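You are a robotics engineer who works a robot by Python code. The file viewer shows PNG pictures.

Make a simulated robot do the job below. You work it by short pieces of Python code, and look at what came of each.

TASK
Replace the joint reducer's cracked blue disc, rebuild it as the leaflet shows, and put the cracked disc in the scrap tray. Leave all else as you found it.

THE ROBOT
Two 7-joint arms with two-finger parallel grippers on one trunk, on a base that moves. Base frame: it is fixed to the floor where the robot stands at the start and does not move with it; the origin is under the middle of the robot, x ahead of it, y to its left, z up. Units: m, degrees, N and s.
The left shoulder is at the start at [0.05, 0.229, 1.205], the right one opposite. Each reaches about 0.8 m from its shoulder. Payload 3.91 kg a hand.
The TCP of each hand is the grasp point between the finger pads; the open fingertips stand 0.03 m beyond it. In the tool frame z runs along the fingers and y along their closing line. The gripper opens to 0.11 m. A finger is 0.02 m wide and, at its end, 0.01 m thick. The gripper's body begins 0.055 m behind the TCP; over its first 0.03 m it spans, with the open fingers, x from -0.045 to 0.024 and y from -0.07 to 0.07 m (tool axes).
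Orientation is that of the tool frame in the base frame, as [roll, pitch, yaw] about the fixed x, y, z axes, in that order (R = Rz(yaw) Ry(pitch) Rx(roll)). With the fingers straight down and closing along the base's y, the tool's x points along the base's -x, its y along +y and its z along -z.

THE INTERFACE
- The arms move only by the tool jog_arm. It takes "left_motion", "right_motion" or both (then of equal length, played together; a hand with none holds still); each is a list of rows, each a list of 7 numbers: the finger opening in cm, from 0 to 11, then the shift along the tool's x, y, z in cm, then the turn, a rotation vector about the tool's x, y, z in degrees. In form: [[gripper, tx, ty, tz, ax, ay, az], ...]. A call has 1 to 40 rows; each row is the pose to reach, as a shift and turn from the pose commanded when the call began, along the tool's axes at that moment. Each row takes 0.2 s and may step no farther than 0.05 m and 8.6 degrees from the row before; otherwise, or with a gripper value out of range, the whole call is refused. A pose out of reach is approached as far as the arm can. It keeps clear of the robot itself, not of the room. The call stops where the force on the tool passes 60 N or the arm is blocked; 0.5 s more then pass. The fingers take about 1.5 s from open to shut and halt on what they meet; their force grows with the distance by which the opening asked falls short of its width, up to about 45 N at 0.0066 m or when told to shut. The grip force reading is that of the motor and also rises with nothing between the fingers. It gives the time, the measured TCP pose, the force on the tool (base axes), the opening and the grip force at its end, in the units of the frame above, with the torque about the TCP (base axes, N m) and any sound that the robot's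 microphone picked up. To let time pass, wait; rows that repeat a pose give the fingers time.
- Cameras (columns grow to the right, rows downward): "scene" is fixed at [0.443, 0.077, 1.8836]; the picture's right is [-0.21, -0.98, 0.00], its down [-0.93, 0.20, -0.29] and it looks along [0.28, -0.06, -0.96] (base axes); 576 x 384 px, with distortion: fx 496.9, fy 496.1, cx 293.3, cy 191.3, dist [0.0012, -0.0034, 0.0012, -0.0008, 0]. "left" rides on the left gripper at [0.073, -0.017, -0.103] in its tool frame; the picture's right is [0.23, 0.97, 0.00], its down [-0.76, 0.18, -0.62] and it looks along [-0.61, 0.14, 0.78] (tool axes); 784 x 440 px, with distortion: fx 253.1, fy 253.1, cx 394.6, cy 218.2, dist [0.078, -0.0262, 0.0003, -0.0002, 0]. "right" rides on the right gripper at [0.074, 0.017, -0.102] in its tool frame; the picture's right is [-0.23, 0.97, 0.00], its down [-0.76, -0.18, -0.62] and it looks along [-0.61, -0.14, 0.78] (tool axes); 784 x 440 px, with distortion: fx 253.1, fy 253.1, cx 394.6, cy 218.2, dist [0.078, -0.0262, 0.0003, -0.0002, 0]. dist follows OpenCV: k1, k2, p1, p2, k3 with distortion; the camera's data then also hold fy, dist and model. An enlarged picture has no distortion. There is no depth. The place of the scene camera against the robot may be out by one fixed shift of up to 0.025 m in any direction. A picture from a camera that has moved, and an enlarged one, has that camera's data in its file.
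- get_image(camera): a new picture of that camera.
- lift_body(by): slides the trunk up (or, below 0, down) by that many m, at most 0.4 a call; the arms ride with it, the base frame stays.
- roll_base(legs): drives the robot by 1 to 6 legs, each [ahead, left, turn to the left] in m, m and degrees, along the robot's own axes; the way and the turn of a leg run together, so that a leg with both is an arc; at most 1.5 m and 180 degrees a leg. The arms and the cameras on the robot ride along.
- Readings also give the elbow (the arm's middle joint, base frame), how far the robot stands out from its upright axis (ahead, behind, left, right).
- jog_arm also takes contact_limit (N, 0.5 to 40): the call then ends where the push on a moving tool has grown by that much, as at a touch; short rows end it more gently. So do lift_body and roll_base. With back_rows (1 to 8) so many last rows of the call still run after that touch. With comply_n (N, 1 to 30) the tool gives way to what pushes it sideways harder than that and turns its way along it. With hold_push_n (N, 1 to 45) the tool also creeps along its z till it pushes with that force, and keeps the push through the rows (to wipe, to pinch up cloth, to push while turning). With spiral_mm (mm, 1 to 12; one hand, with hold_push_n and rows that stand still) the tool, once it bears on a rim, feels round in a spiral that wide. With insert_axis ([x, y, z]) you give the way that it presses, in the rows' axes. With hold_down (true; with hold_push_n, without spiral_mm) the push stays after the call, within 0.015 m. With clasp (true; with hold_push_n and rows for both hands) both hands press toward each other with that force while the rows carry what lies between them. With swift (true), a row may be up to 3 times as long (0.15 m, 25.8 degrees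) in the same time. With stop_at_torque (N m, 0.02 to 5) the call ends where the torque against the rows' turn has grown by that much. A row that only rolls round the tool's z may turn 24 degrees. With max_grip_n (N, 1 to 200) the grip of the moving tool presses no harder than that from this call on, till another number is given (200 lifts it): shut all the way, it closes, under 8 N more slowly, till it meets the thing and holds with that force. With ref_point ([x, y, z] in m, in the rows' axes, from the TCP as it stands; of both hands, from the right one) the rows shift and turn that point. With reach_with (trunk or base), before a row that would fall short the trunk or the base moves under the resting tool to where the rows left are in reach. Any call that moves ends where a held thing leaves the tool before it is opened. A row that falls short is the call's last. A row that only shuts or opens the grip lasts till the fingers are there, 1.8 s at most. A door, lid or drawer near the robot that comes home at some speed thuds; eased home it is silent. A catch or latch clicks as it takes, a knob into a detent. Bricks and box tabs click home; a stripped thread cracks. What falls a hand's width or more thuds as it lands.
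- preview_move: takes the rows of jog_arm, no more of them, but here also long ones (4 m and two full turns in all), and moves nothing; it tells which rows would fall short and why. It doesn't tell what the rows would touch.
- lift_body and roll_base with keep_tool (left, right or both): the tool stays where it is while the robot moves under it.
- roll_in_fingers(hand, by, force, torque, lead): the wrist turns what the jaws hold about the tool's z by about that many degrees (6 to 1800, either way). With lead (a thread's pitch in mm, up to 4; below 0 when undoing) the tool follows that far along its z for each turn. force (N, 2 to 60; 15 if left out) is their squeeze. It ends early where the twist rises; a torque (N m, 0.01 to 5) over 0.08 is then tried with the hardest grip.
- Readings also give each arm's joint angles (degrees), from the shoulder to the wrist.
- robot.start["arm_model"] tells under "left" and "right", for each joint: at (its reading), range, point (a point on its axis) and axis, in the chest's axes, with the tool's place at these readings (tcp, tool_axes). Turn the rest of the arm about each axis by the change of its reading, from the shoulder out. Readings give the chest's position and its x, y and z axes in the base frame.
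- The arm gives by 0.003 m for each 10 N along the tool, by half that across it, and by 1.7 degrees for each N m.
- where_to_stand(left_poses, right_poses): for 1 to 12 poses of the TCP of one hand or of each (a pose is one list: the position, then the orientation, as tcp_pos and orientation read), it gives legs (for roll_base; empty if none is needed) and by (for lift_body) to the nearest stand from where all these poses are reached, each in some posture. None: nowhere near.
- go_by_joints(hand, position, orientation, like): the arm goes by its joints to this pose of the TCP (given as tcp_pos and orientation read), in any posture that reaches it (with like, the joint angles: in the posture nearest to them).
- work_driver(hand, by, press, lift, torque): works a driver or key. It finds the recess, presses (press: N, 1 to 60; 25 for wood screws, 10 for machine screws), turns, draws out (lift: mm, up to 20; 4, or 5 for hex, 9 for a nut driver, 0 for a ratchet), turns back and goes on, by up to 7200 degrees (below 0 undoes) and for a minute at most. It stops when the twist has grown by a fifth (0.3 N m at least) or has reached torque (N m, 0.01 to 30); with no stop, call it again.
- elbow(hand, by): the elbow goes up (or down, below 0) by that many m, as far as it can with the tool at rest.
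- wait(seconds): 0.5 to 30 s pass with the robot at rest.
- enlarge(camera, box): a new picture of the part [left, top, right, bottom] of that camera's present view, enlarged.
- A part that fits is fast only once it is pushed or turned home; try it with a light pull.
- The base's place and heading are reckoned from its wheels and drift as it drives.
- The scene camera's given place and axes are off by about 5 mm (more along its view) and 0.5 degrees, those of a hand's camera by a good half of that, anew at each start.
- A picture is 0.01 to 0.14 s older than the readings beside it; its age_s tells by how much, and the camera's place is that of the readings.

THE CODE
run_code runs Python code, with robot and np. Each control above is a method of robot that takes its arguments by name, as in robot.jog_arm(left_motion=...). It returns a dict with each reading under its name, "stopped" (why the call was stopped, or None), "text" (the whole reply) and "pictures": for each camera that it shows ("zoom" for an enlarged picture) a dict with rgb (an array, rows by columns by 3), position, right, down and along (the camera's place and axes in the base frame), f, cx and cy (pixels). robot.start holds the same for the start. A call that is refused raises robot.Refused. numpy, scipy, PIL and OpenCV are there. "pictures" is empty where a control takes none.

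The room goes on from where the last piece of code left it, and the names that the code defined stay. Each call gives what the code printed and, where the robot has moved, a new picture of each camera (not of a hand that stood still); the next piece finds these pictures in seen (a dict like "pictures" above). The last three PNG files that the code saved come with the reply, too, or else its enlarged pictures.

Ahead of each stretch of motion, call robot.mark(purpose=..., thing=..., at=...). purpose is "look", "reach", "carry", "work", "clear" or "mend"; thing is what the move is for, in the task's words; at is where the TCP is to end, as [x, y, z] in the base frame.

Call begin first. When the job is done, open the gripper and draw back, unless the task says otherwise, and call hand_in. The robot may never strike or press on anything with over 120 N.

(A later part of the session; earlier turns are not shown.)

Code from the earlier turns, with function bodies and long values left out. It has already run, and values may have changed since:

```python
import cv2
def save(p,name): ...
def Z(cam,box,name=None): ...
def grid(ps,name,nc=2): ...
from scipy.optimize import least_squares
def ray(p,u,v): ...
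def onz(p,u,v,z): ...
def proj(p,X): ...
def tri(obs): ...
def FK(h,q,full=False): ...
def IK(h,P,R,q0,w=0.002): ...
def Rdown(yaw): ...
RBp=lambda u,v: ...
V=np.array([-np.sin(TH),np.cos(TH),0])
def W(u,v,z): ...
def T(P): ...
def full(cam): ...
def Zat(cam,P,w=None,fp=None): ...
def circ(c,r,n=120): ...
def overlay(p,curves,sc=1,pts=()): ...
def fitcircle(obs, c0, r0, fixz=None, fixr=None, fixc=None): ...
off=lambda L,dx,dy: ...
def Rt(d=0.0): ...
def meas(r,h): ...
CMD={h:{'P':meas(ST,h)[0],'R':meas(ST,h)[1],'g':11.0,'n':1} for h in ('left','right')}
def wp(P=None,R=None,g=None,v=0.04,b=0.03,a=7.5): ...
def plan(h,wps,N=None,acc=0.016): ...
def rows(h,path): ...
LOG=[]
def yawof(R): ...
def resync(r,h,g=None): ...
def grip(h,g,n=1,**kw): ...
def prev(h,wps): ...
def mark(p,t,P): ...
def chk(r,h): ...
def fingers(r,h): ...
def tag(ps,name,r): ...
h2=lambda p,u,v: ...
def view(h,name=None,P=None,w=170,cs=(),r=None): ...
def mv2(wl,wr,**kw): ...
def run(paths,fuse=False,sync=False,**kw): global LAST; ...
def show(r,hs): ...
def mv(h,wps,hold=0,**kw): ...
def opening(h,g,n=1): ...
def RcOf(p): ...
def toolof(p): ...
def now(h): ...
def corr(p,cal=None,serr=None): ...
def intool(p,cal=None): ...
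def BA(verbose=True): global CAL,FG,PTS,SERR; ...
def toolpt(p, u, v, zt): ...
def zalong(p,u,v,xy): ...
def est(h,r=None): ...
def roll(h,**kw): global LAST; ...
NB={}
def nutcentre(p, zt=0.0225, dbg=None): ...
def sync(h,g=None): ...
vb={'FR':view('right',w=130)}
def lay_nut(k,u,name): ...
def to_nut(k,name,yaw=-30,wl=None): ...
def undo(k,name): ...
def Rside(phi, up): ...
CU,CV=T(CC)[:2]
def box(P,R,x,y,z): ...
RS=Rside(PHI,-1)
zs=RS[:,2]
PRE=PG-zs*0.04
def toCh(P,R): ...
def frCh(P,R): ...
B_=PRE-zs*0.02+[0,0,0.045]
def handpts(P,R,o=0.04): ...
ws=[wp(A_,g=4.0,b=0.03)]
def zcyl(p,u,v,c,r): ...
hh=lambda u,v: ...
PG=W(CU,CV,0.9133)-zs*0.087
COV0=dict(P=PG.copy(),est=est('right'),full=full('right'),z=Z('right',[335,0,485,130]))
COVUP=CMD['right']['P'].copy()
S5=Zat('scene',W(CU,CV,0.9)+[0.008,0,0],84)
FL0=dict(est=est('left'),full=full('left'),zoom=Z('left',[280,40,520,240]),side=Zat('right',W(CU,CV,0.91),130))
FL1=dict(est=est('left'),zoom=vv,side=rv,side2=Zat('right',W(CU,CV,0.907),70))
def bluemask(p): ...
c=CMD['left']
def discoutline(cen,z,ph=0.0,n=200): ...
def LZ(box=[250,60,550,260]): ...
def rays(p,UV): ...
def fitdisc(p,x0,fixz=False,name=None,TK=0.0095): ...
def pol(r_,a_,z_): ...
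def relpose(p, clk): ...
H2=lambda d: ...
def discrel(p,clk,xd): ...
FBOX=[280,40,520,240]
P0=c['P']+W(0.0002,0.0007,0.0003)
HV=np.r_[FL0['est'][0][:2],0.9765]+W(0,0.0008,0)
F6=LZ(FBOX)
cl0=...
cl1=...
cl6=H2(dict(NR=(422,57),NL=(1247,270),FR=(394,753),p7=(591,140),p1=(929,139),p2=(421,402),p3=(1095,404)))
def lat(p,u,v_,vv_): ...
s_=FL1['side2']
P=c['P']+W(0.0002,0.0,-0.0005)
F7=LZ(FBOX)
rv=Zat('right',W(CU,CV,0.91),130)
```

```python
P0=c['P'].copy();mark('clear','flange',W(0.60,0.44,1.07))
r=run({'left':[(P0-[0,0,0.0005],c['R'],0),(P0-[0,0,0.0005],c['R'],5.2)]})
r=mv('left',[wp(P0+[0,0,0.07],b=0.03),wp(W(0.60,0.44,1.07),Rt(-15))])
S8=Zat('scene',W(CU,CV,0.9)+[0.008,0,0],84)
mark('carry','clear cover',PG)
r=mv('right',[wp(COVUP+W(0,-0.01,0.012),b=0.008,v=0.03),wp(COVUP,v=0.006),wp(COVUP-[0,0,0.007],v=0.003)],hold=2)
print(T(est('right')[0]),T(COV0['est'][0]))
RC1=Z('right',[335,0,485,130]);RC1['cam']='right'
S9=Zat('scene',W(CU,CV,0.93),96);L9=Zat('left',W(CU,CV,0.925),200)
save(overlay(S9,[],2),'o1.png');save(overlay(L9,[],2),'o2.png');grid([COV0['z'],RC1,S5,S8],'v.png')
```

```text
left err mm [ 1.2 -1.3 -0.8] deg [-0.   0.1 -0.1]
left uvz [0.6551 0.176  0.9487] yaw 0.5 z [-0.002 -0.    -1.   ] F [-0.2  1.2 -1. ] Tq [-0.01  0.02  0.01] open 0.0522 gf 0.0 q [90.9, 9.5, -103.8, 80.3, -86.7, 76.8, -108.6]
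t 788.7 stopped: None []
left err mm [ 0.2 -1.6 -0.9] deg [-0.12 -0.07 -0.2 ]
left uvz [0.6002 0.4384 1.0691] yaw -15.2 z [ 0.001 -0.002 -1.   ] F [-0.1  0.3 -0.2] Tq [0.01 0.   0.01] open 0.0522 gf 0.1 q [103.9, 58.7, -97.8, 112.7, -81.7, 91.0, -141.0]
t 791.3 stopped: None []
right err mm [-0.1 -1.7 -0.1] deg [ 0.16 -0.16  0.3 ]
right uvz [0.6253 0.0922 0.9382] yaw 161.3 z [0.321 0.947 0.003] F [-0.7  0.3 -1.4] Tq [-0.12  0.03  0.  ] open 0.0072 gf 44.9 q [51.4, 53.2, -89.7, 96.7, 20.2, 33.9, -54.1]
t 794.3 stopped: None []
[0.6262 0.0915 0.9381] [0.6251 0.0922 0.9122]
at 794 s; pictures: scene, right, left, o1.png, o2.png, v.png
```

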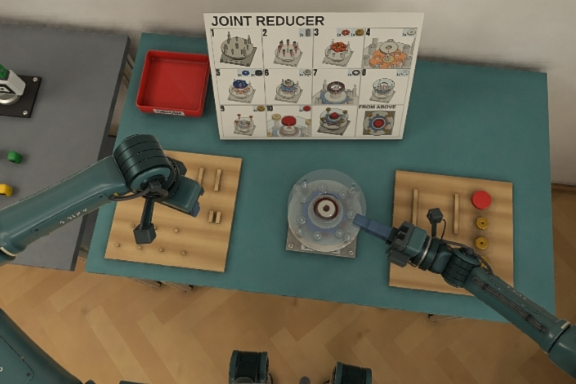

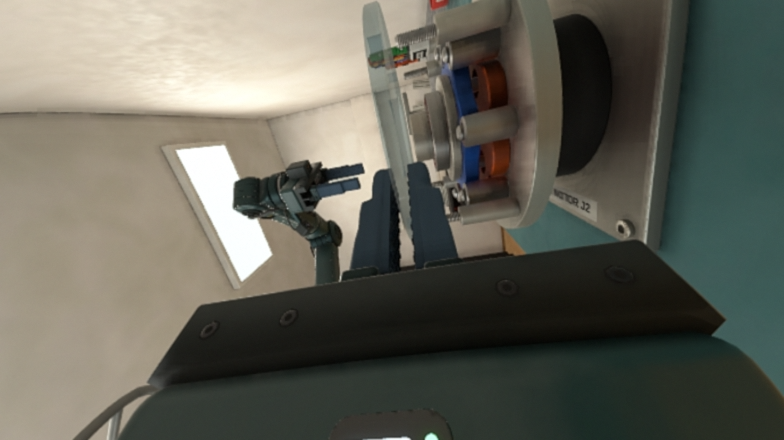

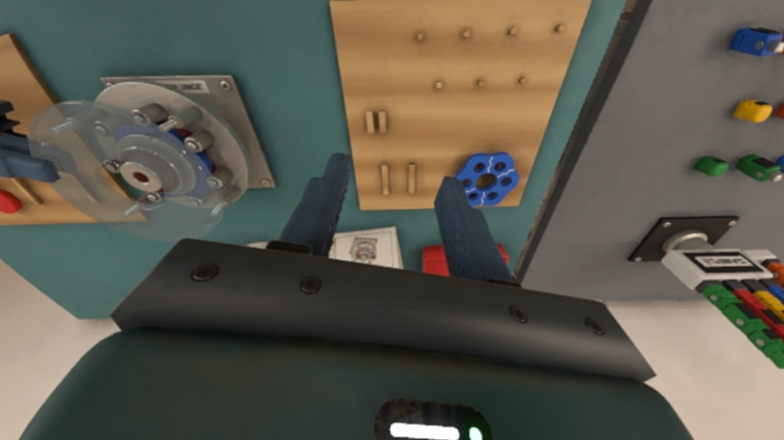

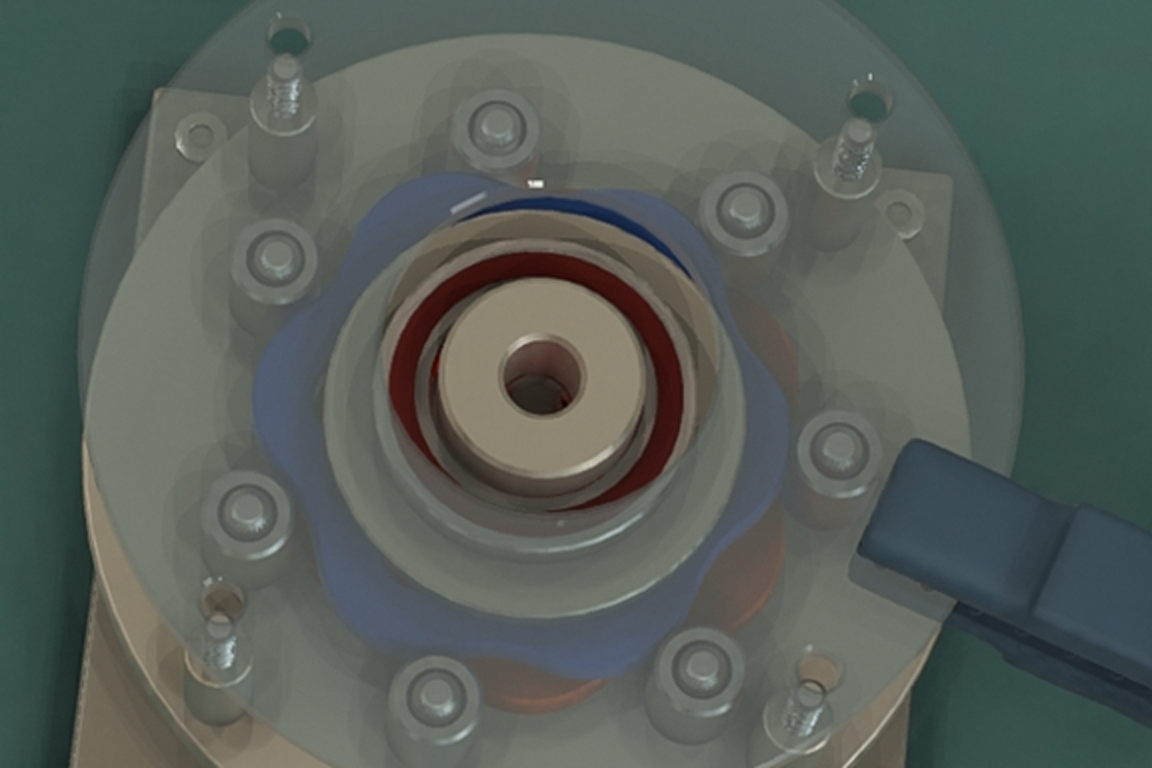

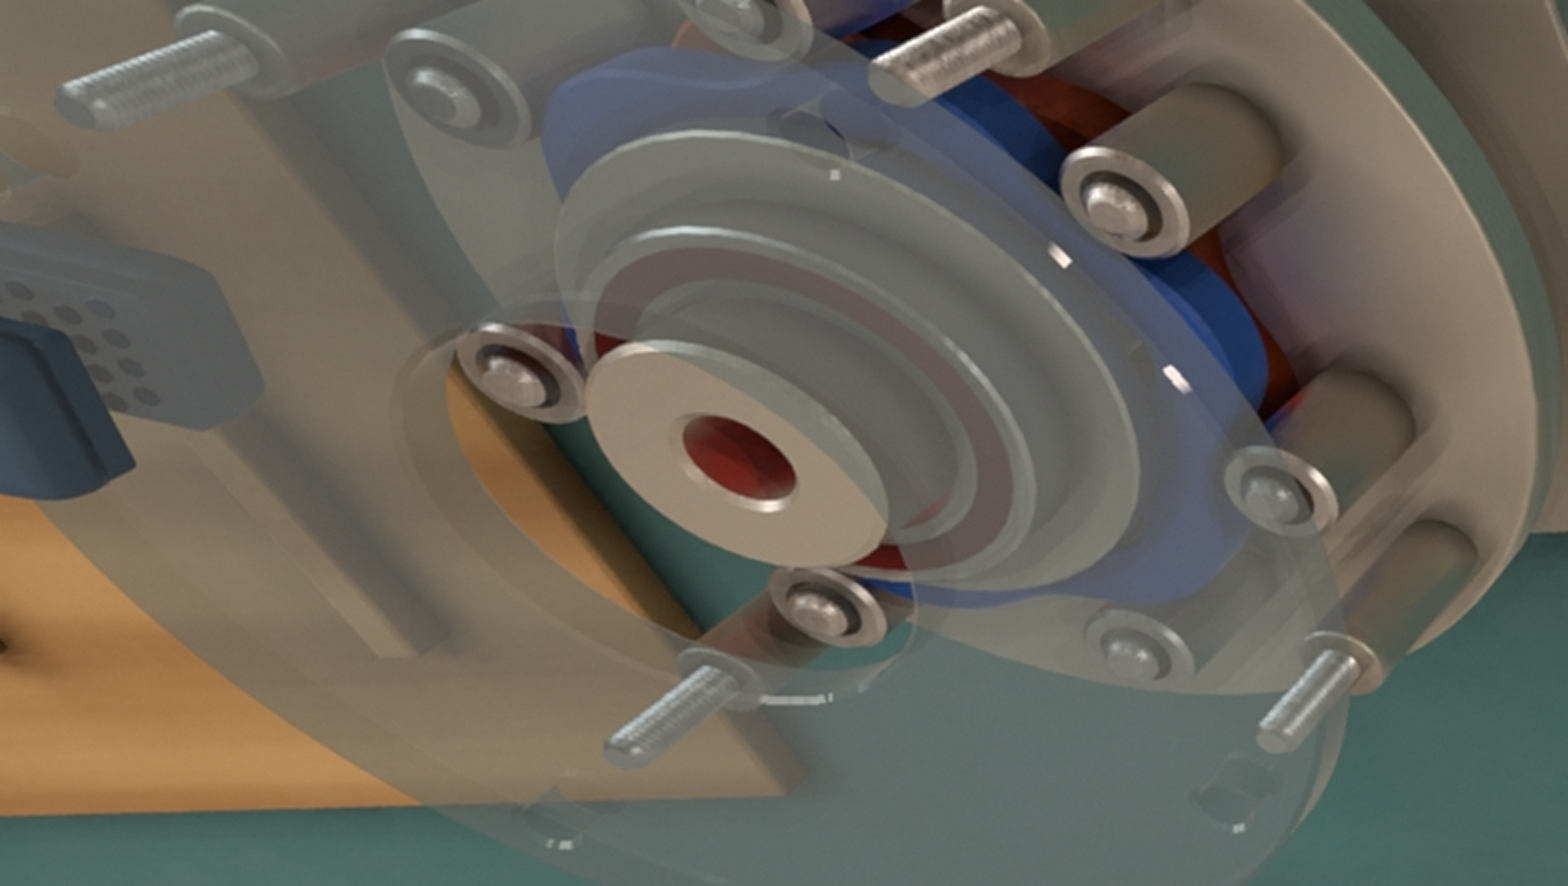

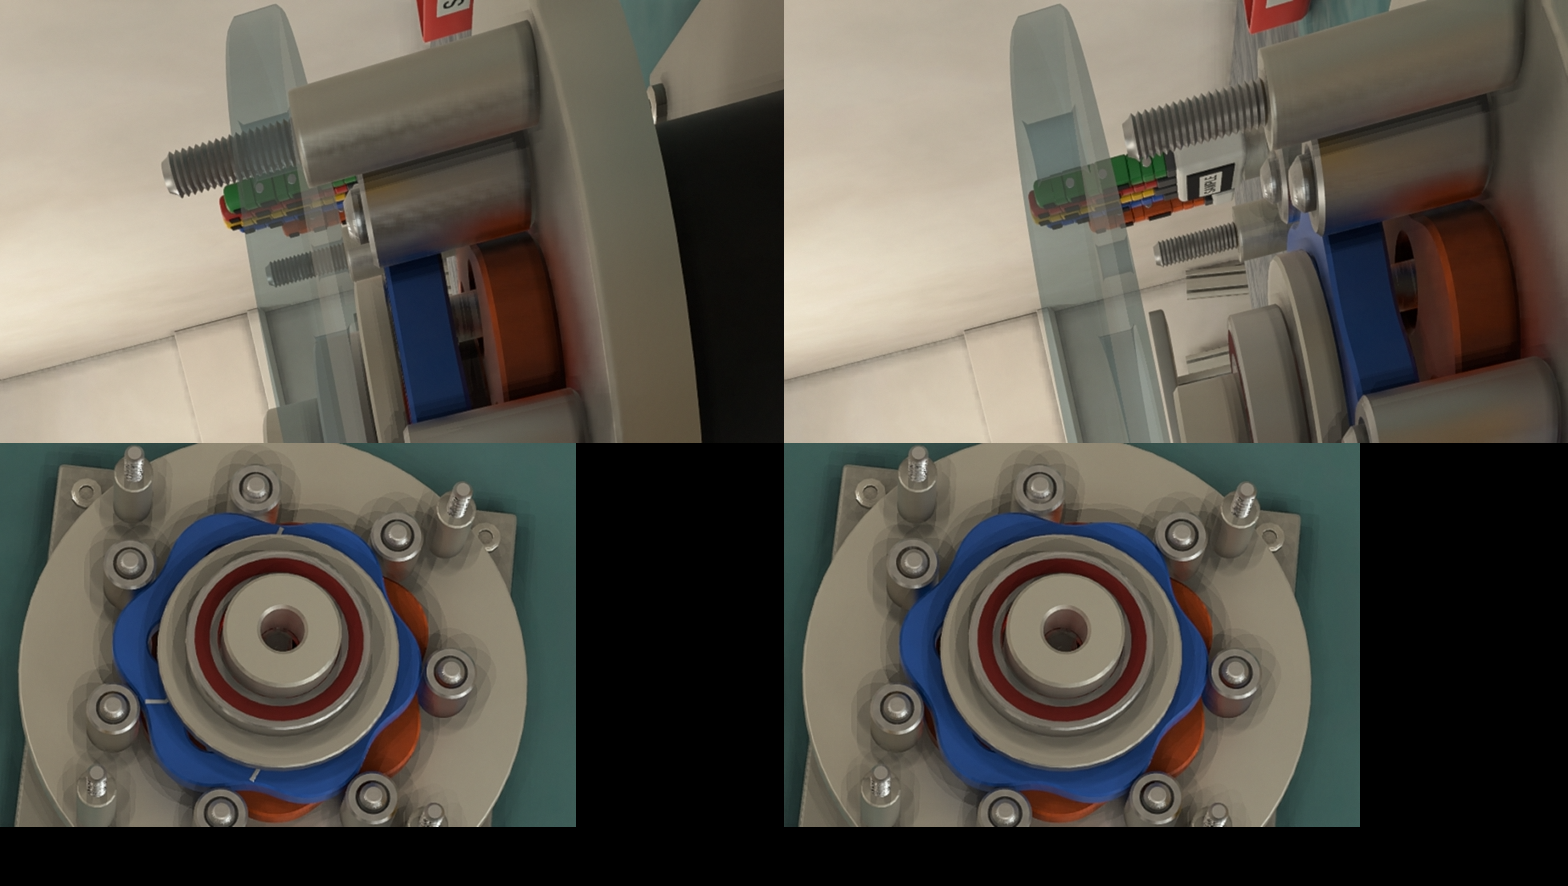

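```python
q=corr(S9)
for k,h_,s_ in (('FL',(289,36),(284,67)),('FR',(870,100),(858,131)),('NL',(222,601),(218,627)),('NR',(818,668),(812,693))):
    print(k,(T(onz(q,*hh(*h_),0.9378))-T(onz(q,*hh(*s_),0.9286)))[:2]*1e3)
print('hole dia',np.linalg.norm(onz(q,*hh(849,100),.938)-onz(q,*hh(891,100),.938)))
q=corr(L9)
for k,h_,s_ in (('FL',(1226,805),(1275,738)),('FR',(553,822),(626,750)),('NL',(810,133),(893,84))):
    print(k,(T(onz(q,*hh(*h_),0.9413))-T(onz(q,*hh(*s_),0.9286)))[:2]*1e3)
q=corr(RC1);print('FR hole/stud along u (side view)',lat(RC1,1055-784,146,0.1274),lat(RC1,1130-784,138,0.1274))
```

```text
FL [ 2.5594 -0.4256]
FR [ 2.6723 -0.8062]
NL [ 2.3424 -0.3518]
NR [2.1965 0.1275]
hole dia 0.007024604238518855
FL [ 2.2187 -1.1413]
FR [ 3.1155 -2.5715]
NL [ 0.8849 -1.161 ]
FR hole/stud along u (side view) [0.7056 0.1274 0.9383] [0.704  0.1274 0.9276]
at 794 s; pictures: none, as the robot has not moved
```

```python
c=CMD['right'];P=c['P']+W(-0.0019,0.0007,-0.004)
r=mv('right',[wp(P+[0,0,0.002],v=0.002,b=0),wp(P,v=0.002)],hold=1)
print(T(est('right')[0]))
S9=Zat('scene',W(CU,CV,0.93),96);RC1=Z('right',[335,0,485,130]);RC1['cam']='right'
save(overlay(S9,[],2),'o1.png');save(RC1,'v.png')
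```

```text
right err mm [ 1.2 -3.  -0.5] deg [ 0.16 -0.16  0.3 ]
right uvz [0.6248 0.0916 0.9338] yaw 161.3 z [0.321 0.947 0.003] F [-0.9  0.2 -2. ] Tq [-0.14  0.    0.02] open 0.0072 gf 44.6 q [50.6, 52.9, -89.5, 96.5, 20.2, 34.0, -54.7]
t 795.3 stopped: None []
[0.6242 0.0926 0.9339]
at 795 s; pictures: scene, right, o1.png, v.png
```

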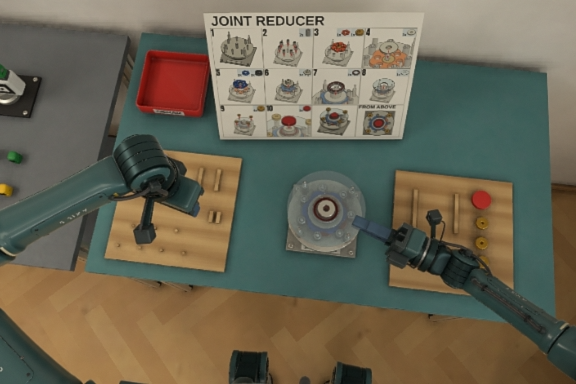

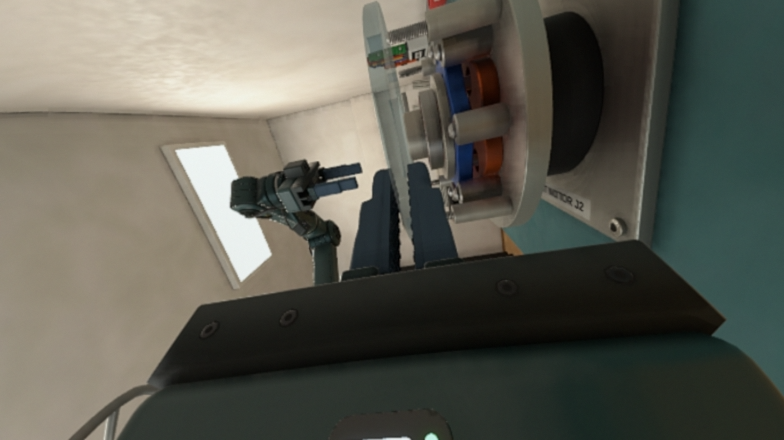

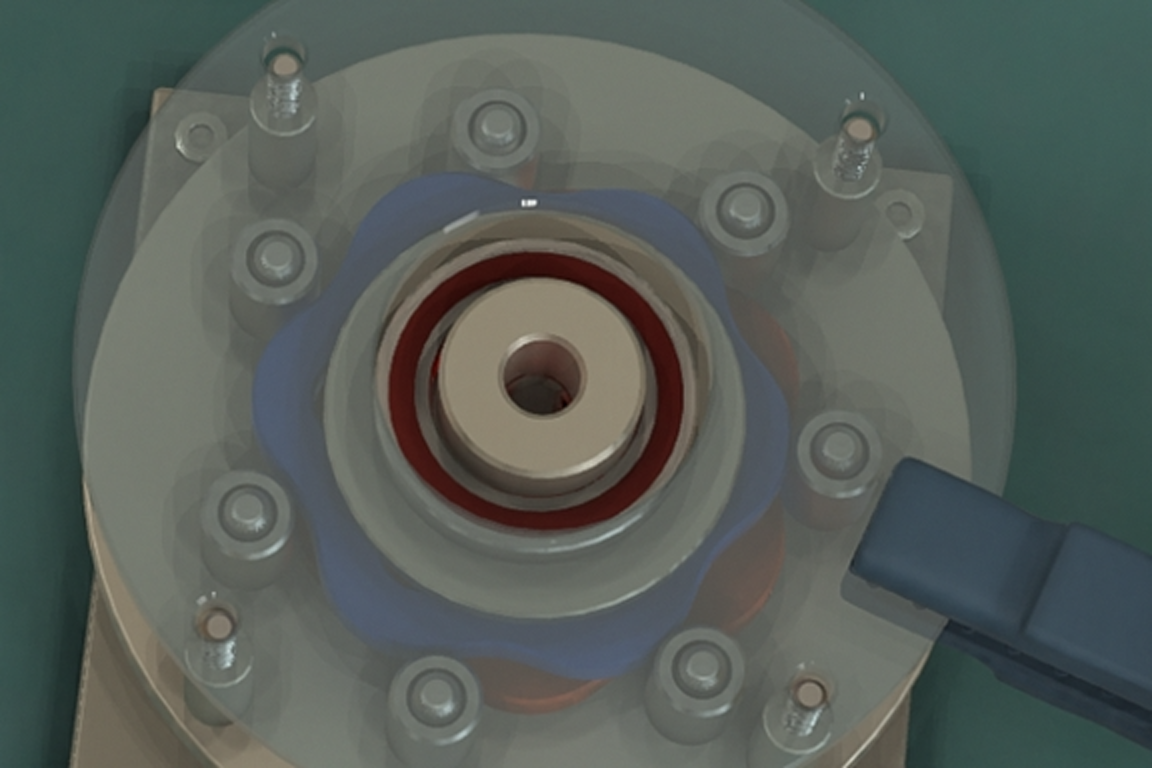

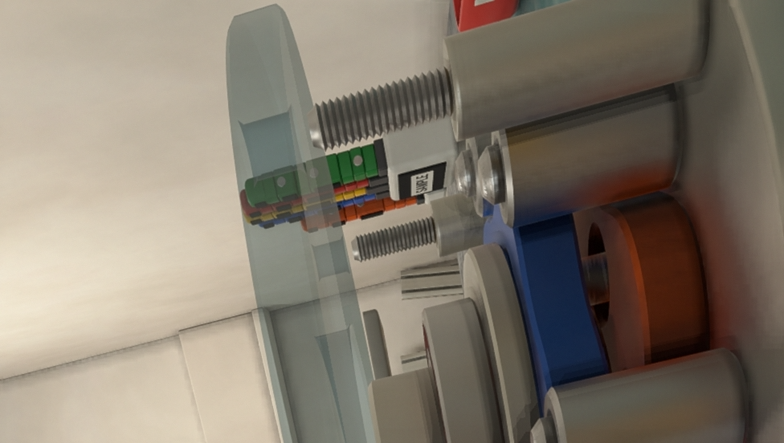

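```python
P=c['P']-[0,0,0.0235]
r=mv('right',[wp(P,v=0.002)],contact_limit=3)
print(T(est('right')[0]))
RC2=Z('right',[335,0,485,130]);L9=Zat('left',W(CU,CV,0.915),220);grid([COV0['z'],RC2,L9],'v.png')
```

```text
right cmd after stop [0.6236 0.0946 0.924 ]
right err mm [ 0.7 -2.5  0. ] deg [ 0.16 -0.16  0.3 ]
right uvz [0.6243 0.0921 0.924 ] yaw 161.3 z [0.321 0.947 0.003] F [ 0.7 -2.2 -0.9] Tq [-0.11  0.04  0.05] open 0.0072 gf 45.1 q [49.5, 51.9, -89.3, 94.7, 19.9, 35.0, -55.3]
t 797.3 stopped: stopped in row 7 (right hand): the force on the tool changed by as much as was asked; the commanded pose now lies on the row's line, as far along as the tool got []
[0.6239 0.0927 0.9238]
at 797 s; pictures: scene, right, v.png
```

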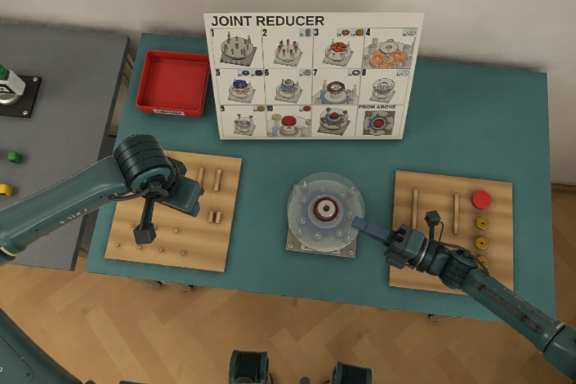

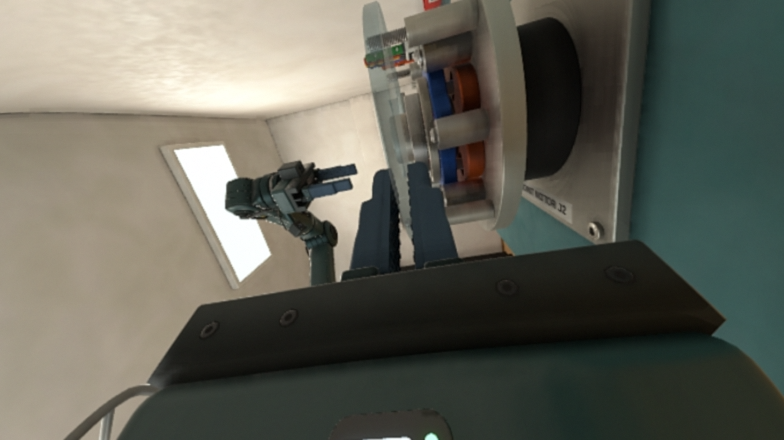

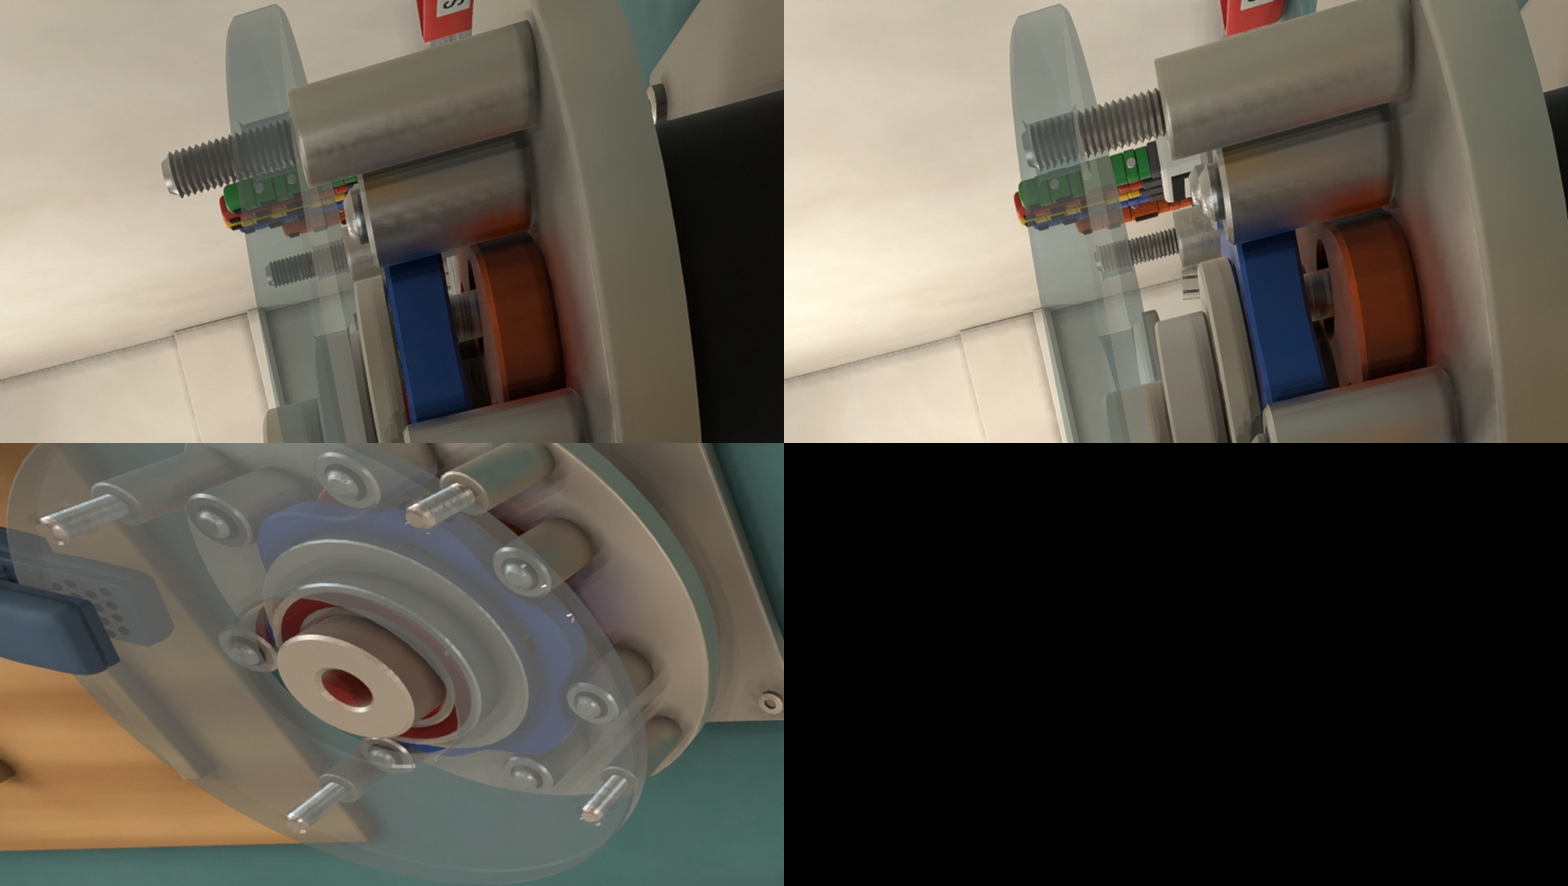

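```python
P=c['P']+W(0.0003,-0.0006,-0.001)
r=mv('right',[wp(P,v=0.002,b=0),wp(P-[0,0,0.0125],v=0.002)],contact_limit=5)
print(T(est('right')[0]))
RC2=Z('right',[335,0,485,130]);L9=Zat('left',W(CU,CV,0.915),220);grid([COV0['z'],RC2,L9],'v.png')
```

```text
right err mm [-0.6 -0.1  2.1] deg [ 0.47 -0.16  0.1 ]
right uvz [0.6233 0.0939 0.9126] yaw 161.1 z [0.324 0.946 0.009] F [ 1.1 -0.2  2.5] Tq [-0.02  0.14 -0.01] open 0.0072 gf 44.7 q [48.1, 50.8, -89.1, 92.5, 19.8, 36.3, -56.1]
t 799.2 stopped: None []
[0.6245 0.0928 0.9125]
at 799 s; pictures: scene, right, v.png
```

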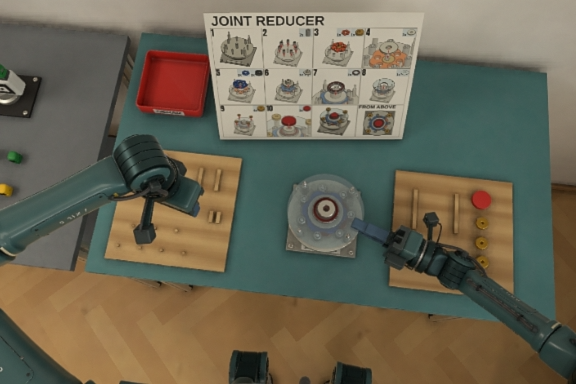

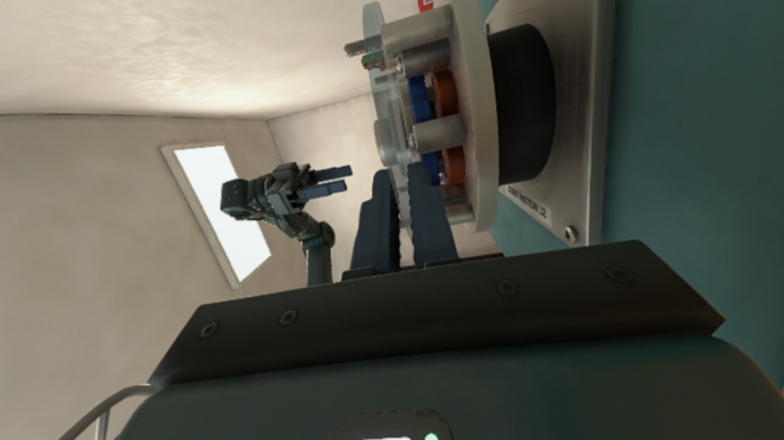

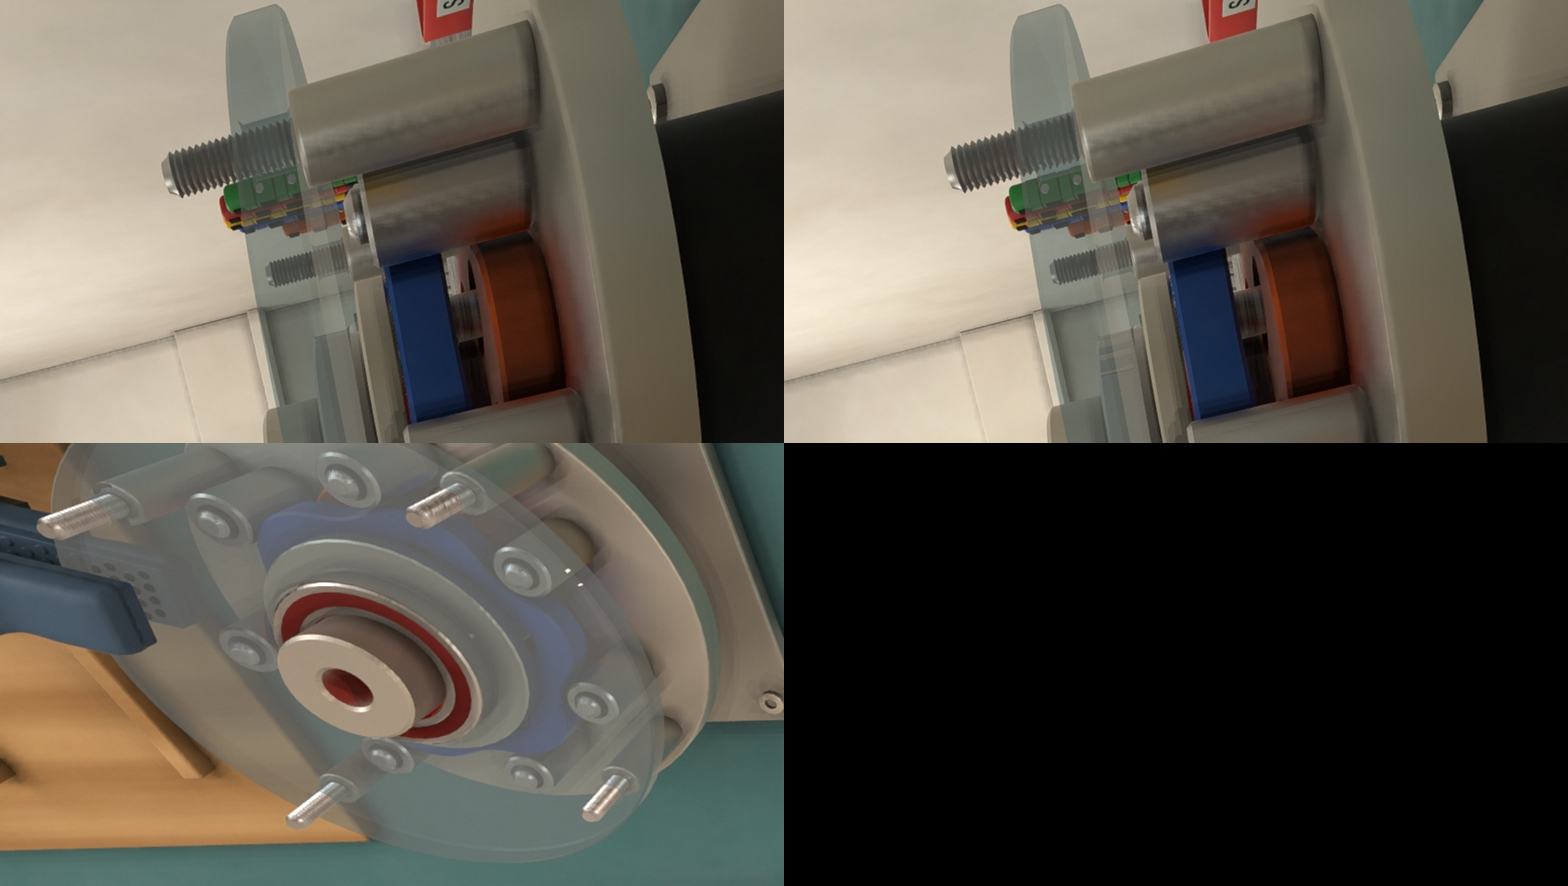

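```python
P0=c['P']+[0,0,0.0025];mark('clear','clear cover',PRE)
r=run({'right':[(P0,RS,0),(P0,RS,1.8)]})
back=[wp(P0-zs*0.04,v=0.015,b=0.01),wp(B_,RS,a=8.2)]+[wp(w['P'],w['R'],g=(4.0 if i>3 else None),a=8.2) for i,w in enumerate(ws[1:-2][::-1])]
Bn=NB['FL'].copy();back+=[wp(Bn+[0,0,0.065],Rt(-20),b=0.03),wp(Bn+[0,0,0.015],v=0.02),wp(Bn+[0,0,0.0003],v=0.005)]
pp=plan('right',back);print(len(pp),robot.preview_move(right_motion=rows('right',pp))['text'])
mark('reach','nut',Bn)
r=mv('right',back,hold=2)
vv=view('right','v.png',w=130);print(nutcentre(vv),T(est('right')[0]))
```

```text
right err mm [ 1.  -1.2  1.3] deg [-0.03 -0.09  0.2 ]
right uvz [0.6249 0.0928 0.9143] yaw 161.2 z [0.322 0.947 0.   ] F [0.4 0.1 0.3] Tq [-0.01 -0.03  0.  ] open 0.0185 gf 0.0 q [48.6, 51.1, -89.2, 93.2, 19.5, 35.5, -55.7]
t 799.9 stopped: None []
34 every row is in reach
right err mm [ 0.8 -0.1  0.7] deg [-0.07 -0.19  0.1 ]
right uvz [ 0.5558 -0.1651  0.8662] yaw -19.9 z [ 0.003 -0.001 -1.   ] F [-0.3  0.1  0. ] Tq [-0.02  0.02  0.02] open 0.0406 gf 0.0 q [73.6, 71.9, -99.9, 109.7, -104.3, 67.7, -119.7]
t 807.2 stopped: None []
[-0.0079  0.0168  0.0163] [ 0.5557 -0.165   0.8654]
at 807 s; pictures: scene, right, v.png
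```

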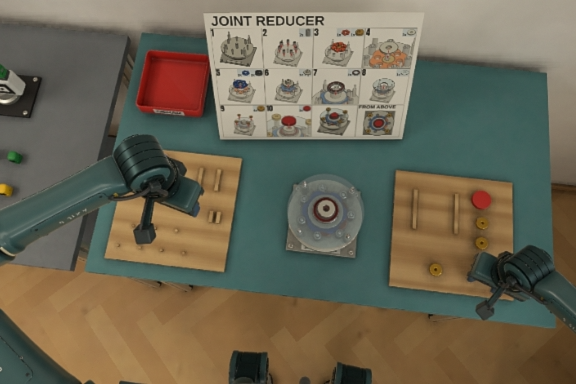

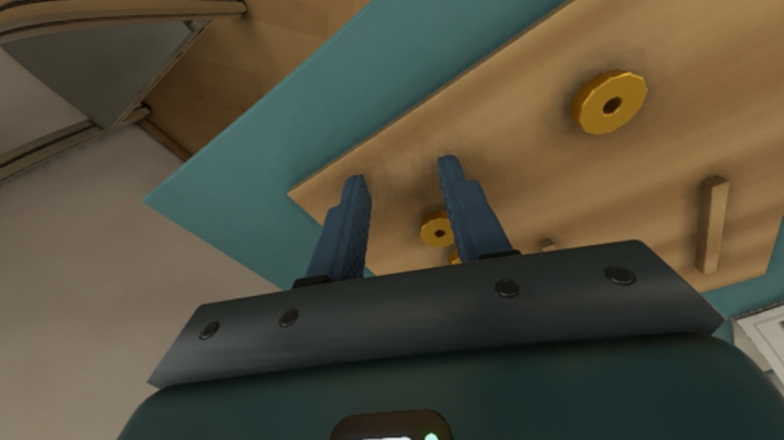

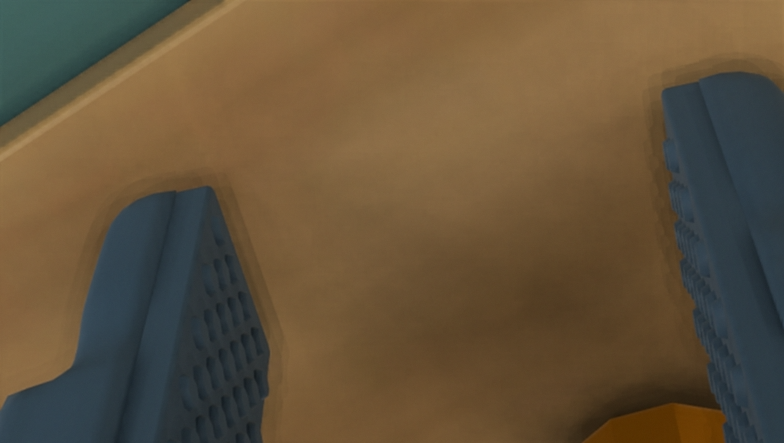

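```python
n1=Z('right',[555,55,685,150]);n1['cam']='right';n2=Z('scene',[415,255,457,283]);n2['cam']='scene';n3=Z('scene',[380,160,530,310]);n3['cam']='scene'
grid([n1,n2,n3],'v.png')
for rr in LOG[-8:]: print([l for l in rr['text'].split('\n') if 'heard' in l or 'touch' in l or 'short' in l],rr['t'])
```

```text
[] 788.7
[] 791.3
[] 794.3
[] 795.3
[] 797.3
[] 799.2
[] 799.9
[] 807.2
at 807 s; pictures: v.png
```

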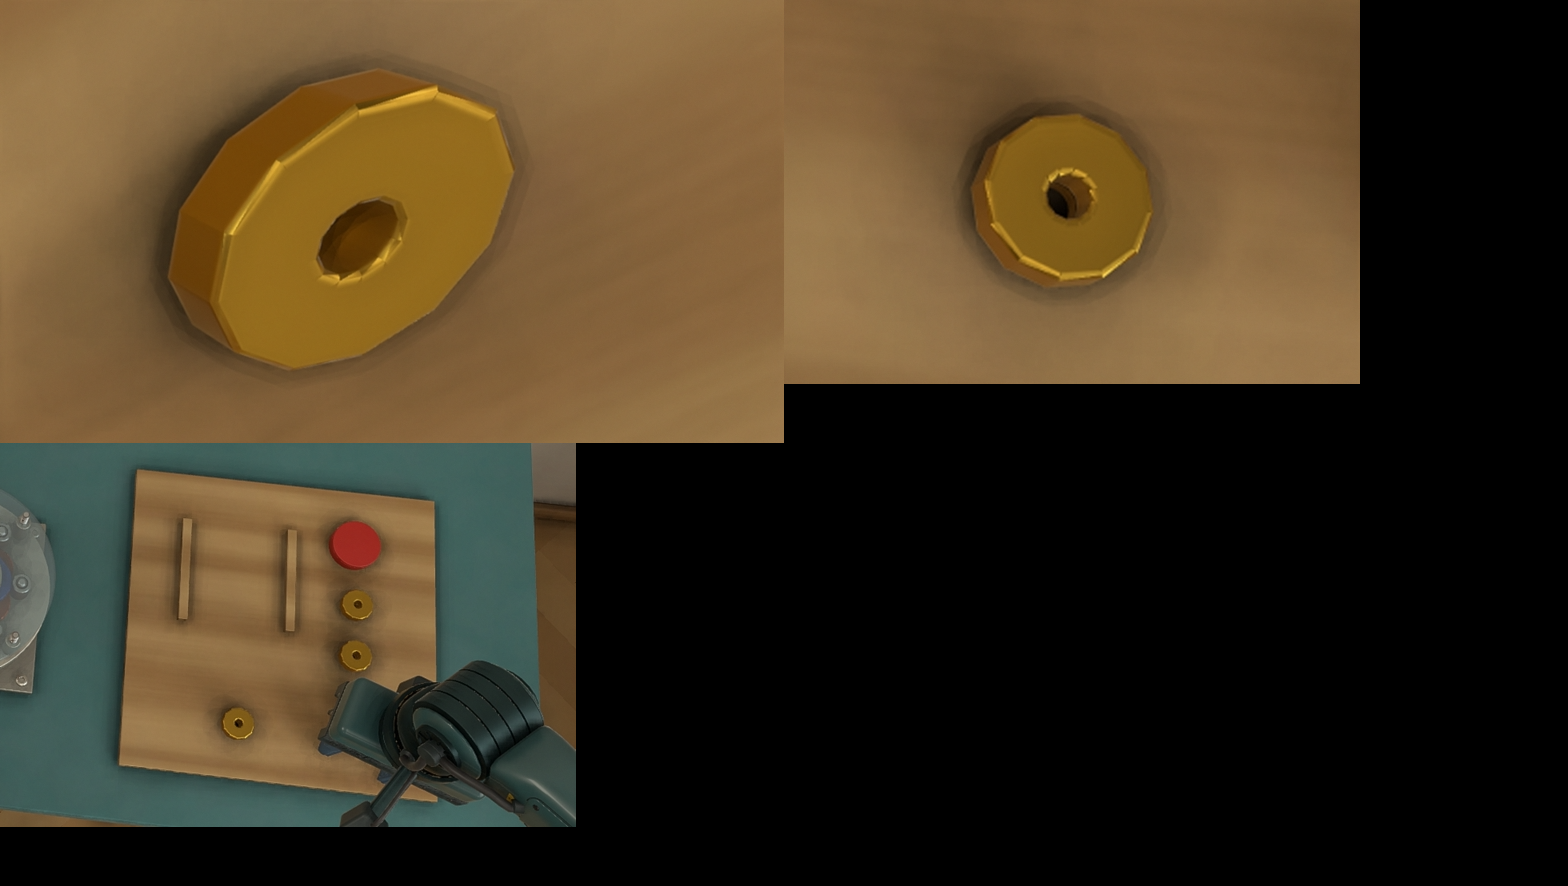

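```python
X,e=tri([(corr(n1),363,241),(corr(n2),1071-784,194)]);print(T(X),e)
for zt in (0.838,0.840,0.842,0.844): print(zt,T(onz(corr(n1),363,241,zt)),T(onz(corr(n2),1071-784,194,zt)))
cc,rr,e=fitcircle([(corr(n1),[(232,235),(278,162),(358,107),(436,88),(496,116),(514,170),(492,246),(432,314),(358,356),(292,368),(240,348),(218,303)])],X,0.0125,fixr=0.0125);print(T(cc),e)
cc,rr,e=fitcircle([(corr(vb['FL']),[(0,0)])],X,0.0125,fixr=0.0125) if False else (0,0,0)
n4=Z('right',[390,190,490,270]);n4['cam']='right';save(n4,'v.png')
```

```text
[ 0.571  -0.0671  0.8437] [np.float64(0.0002453713437316279), np.float64(0.00024537134373162024)]
0.838 [ 0.5751 -0.0643  0.838 ] [ 0.5718 -0.0685  0.838 ]
0.84 [ 0.5738 -0.0653  0.84  ] [ 0.5715 -0.0679  0.84  ]
0.842 [ 0.5724 -0.0663  0.842 ] [ 0.5711 -0.0674  0.842 ]
0.844 [ 0.5711 -0.0674  0.844 ] [ 0.5708 -0.0669  0.844 ]
[ 0.571  -0.0672  0.8436] 0.3042410834530277
at 807 s; pictures: v.png
```

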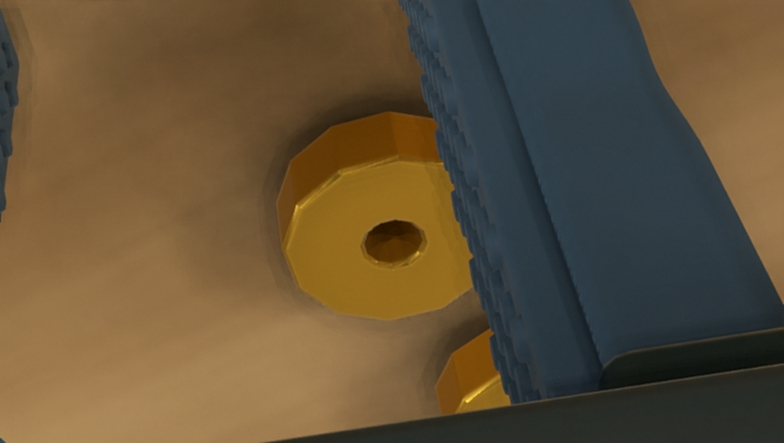

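```python
def nutcentre2(p,zt=0.0222,dbg=False):
    # fit to the far outline of the nut's top; colour test that also holds on the wooden board
    im=cv2.GaussianBlur(p['rgb'],(3,3),0).astype(float);m=((im[...,0]>1.1*im[...,1])&(im[...,1]>2.6*im[...,2])&(im[...,0]>60)).astype(np.uint8)
    m=cv2.morphologyEx(m,cv2.MORPH_OPEN,np.ones((5,5),np.uint8))
    n,lab,st,ce=cv2.connectedComponentsWithStats(m);q=intool(p);u0,v0=proj(q,[0,0,zt])[0]
    i=min([j for j in range(1,n) if st[j,4]>3000],key=lambda j:np.hypot(ce[j,0]-u0,ce[j,1]-v0))
    cnt=max(cv2.findContours((lab==i).astype(np.uint8),cv2.RETR_EXTERNAL,cv2.CHAIN_APPROX_NONE)[0],key=len)[:,0]
    X=np.array([onz(q,a_,b_,zt)[:2] for a_,b_ in cnt]);c0=X.mean(0)
    for _ in range(3):
        s=X[(X[:,0]-c0[0])<-0.001];sol=least_squares(lambda x:(np.linalg.norm(s-x[:2],axis=1)-x[2])*1e3,np.r_[c0,0.0125],loss='cauchy',f_scale=0.3);c0=sol.x[:2]
    return sol.x
print([nutcentre2(vb[k]) for k in vb])
P0=c['P'].copy();Bn=W(0.5705,-0.0672,0.8655);mark('mend','nut',Bn)
r=mv('right',[wp(P0+[0,0,0.035],b=0.015),wp(Bn+[0,0,0.035],b=0.015),wp(Bn+[0,0,0.012],v=0.012),wp(Bn,v=0.005)],hold=2)
vv=view('right','v.png',w=130);o=nutcentre2(vv);print(o,T(est('right')[0]))
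```

```text
[array([0.0001, 0.0001, 0.0123]), array([0.0006, 0.0001, 0.0123]), array([-0.0005, -0.0001,  0.0123]), array([0.001 , 0.0001, 0.0121])]
right err mm [ 2.2 -0.2 -0.1] deg [-0.07 -0.19  0.1 ]
right uvz [ 0.5727 -0.0674  0.8654] yaw -19.9 z [ 0.003 -0.001 -1.   ] F [ 0.3 -0.1  0.5] Tq [ 0.03 -0.03  0.03] open 0.0406 gf 0.0 q [73.7, 57.7, -99.2, 111.2, -107.3, 71.8, -103.9]
t 809.7 stopped: None []
[0.0011 0.0012 0.0124] [ 0.5717 -0.0682  0.8652]
at 810 s; pictures: scene, right, v.png
```

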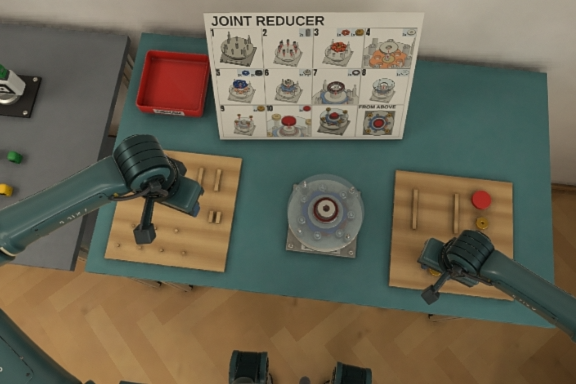

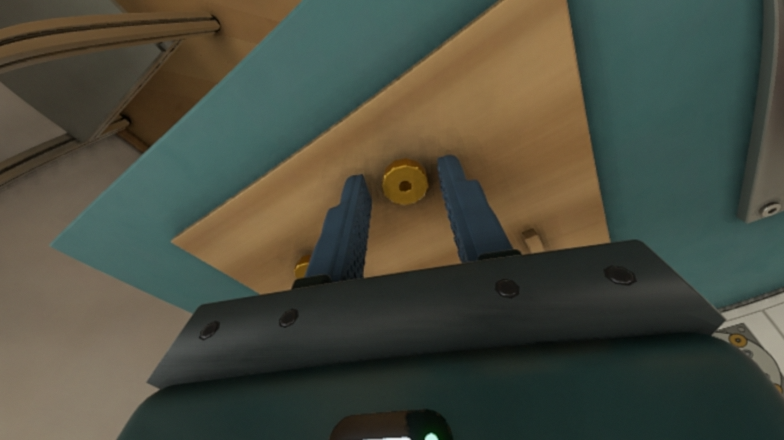

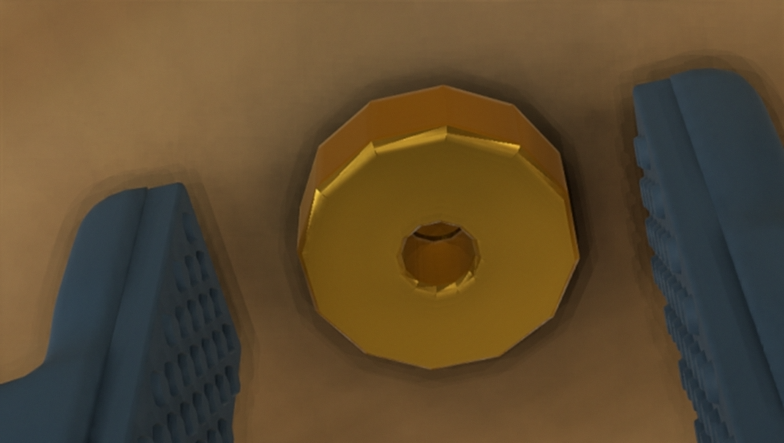

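```python
STUD={'NR':W(0.6050,0.1278,0),'FR':W(0.7029,0.1270,0),'NL':W(0.6055,0.2248,0),'FL':W(0.7032,0.2249,0)}
def grip_nut():
    c=CMD['right'];vv=view('right',w=130);o=nutcentre2(vv);print('offset',o);assert abs(o[2]-0.0123)<0.0006 and np.hypot(*o[:2])<0.005
    P=c['P']+c['R']@np.array([o[0],o[1],0])
    r=run({'right':[(P,c['R'],c['g']),(P,c['R'],0)]},max_grip_n=22);assert r['right_grip_force']>10 and r['right_opening']>0.023
def carry_nut(k,name,yaw=20):
    c=CMD['right'];P0=c['P'].copy();H=STUD[k]+[0,0,0.9705];mark('carry',name,H-[0,0,0.013])
    mid=P0*0.8+H*0.2;mid[2]=1.0
    r=mv('right',[wp(P0+[0,0,0.04]),wp(mid,b=0.05),wp(H+[0,0,0.035],Rt(yaw),b=0.02),wp(H+[0,0,0.01],v=0.012),wp(H,v=0.004)],hold=2)
    p=Z('right',[270,50,540,250]);p['cam']='right';Pe,Re=est('right');vv=view('right',w=130);o=nutcentre2(vv)
    Xn=Pe+Re@np.array([o[0],o[1],0.036]);print('in hand',o,'nut-stud mm',(T(Xn-STUD[k])*1e3)[:2].round(1),'z',Xn[2].round(4))
    return p,o,Xn
grip_nut()
p,o,Xn=carry_nut('FL','far left nut')
cs=[np.vstack([circ(STUD[k]+[0,0,zz_],rr,40) for k in STUD for zz_,rr in ((0.9286,0.002),(0.909,0.006))]),np.vstack([circ(W(CU+0.052*np.cos(a_),CV+0.052*np.sin(a_),0.902),0.0075,30) for a_ in np.radians(270+360/7*np.arange(7))])]
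save(overlay(corr(p),cs,2),'o1.png');z=Zat('left',STUD['FL']+[0,0,0.93],60);save(z,'v.png')
```

```text
offset [0.0011 0.0012 0.0124]
right err mm [ 0.9 -1.5 -0.3] deg [-0.1  -0.28  0.1 ]
right uvz [ 0.5708 -0.0671  0.8652] yaw -19.9 z [ 0.005 -0.002 -1.   ] F [ 0.1  0.8 -0.4] Tq [ 0.    0.   -0.02] open 0.0245 gf 20.2 q [73.7, 57.6, -99.2, 111.5, -107.5, 71.9, -103.5]
t 811.0 stopped: None []
right err mm [1.3 0.1 1.5] deg [ 0.38 -0.18  0.1 ]
right uvz [0.7045 0.225  0.972 ] yaw 20.1 z [ 0.003  0.007 -1.   ] F [ 0.4 -0.3  0.8] Tq [-0.    0.03  0.01] open 0.0245 gf 21.2 q [84.9, 0.3, -91.3, 60.4, -93.8, 86.0, -140.5]
t 814.9 stopped: None []
in hand [-0.0005  0.0001  0.0121] nut-stud mm [ 2.  -0.8] z 0.9349
at 815 s; pictures: scene, right, o1.png, v.png
```

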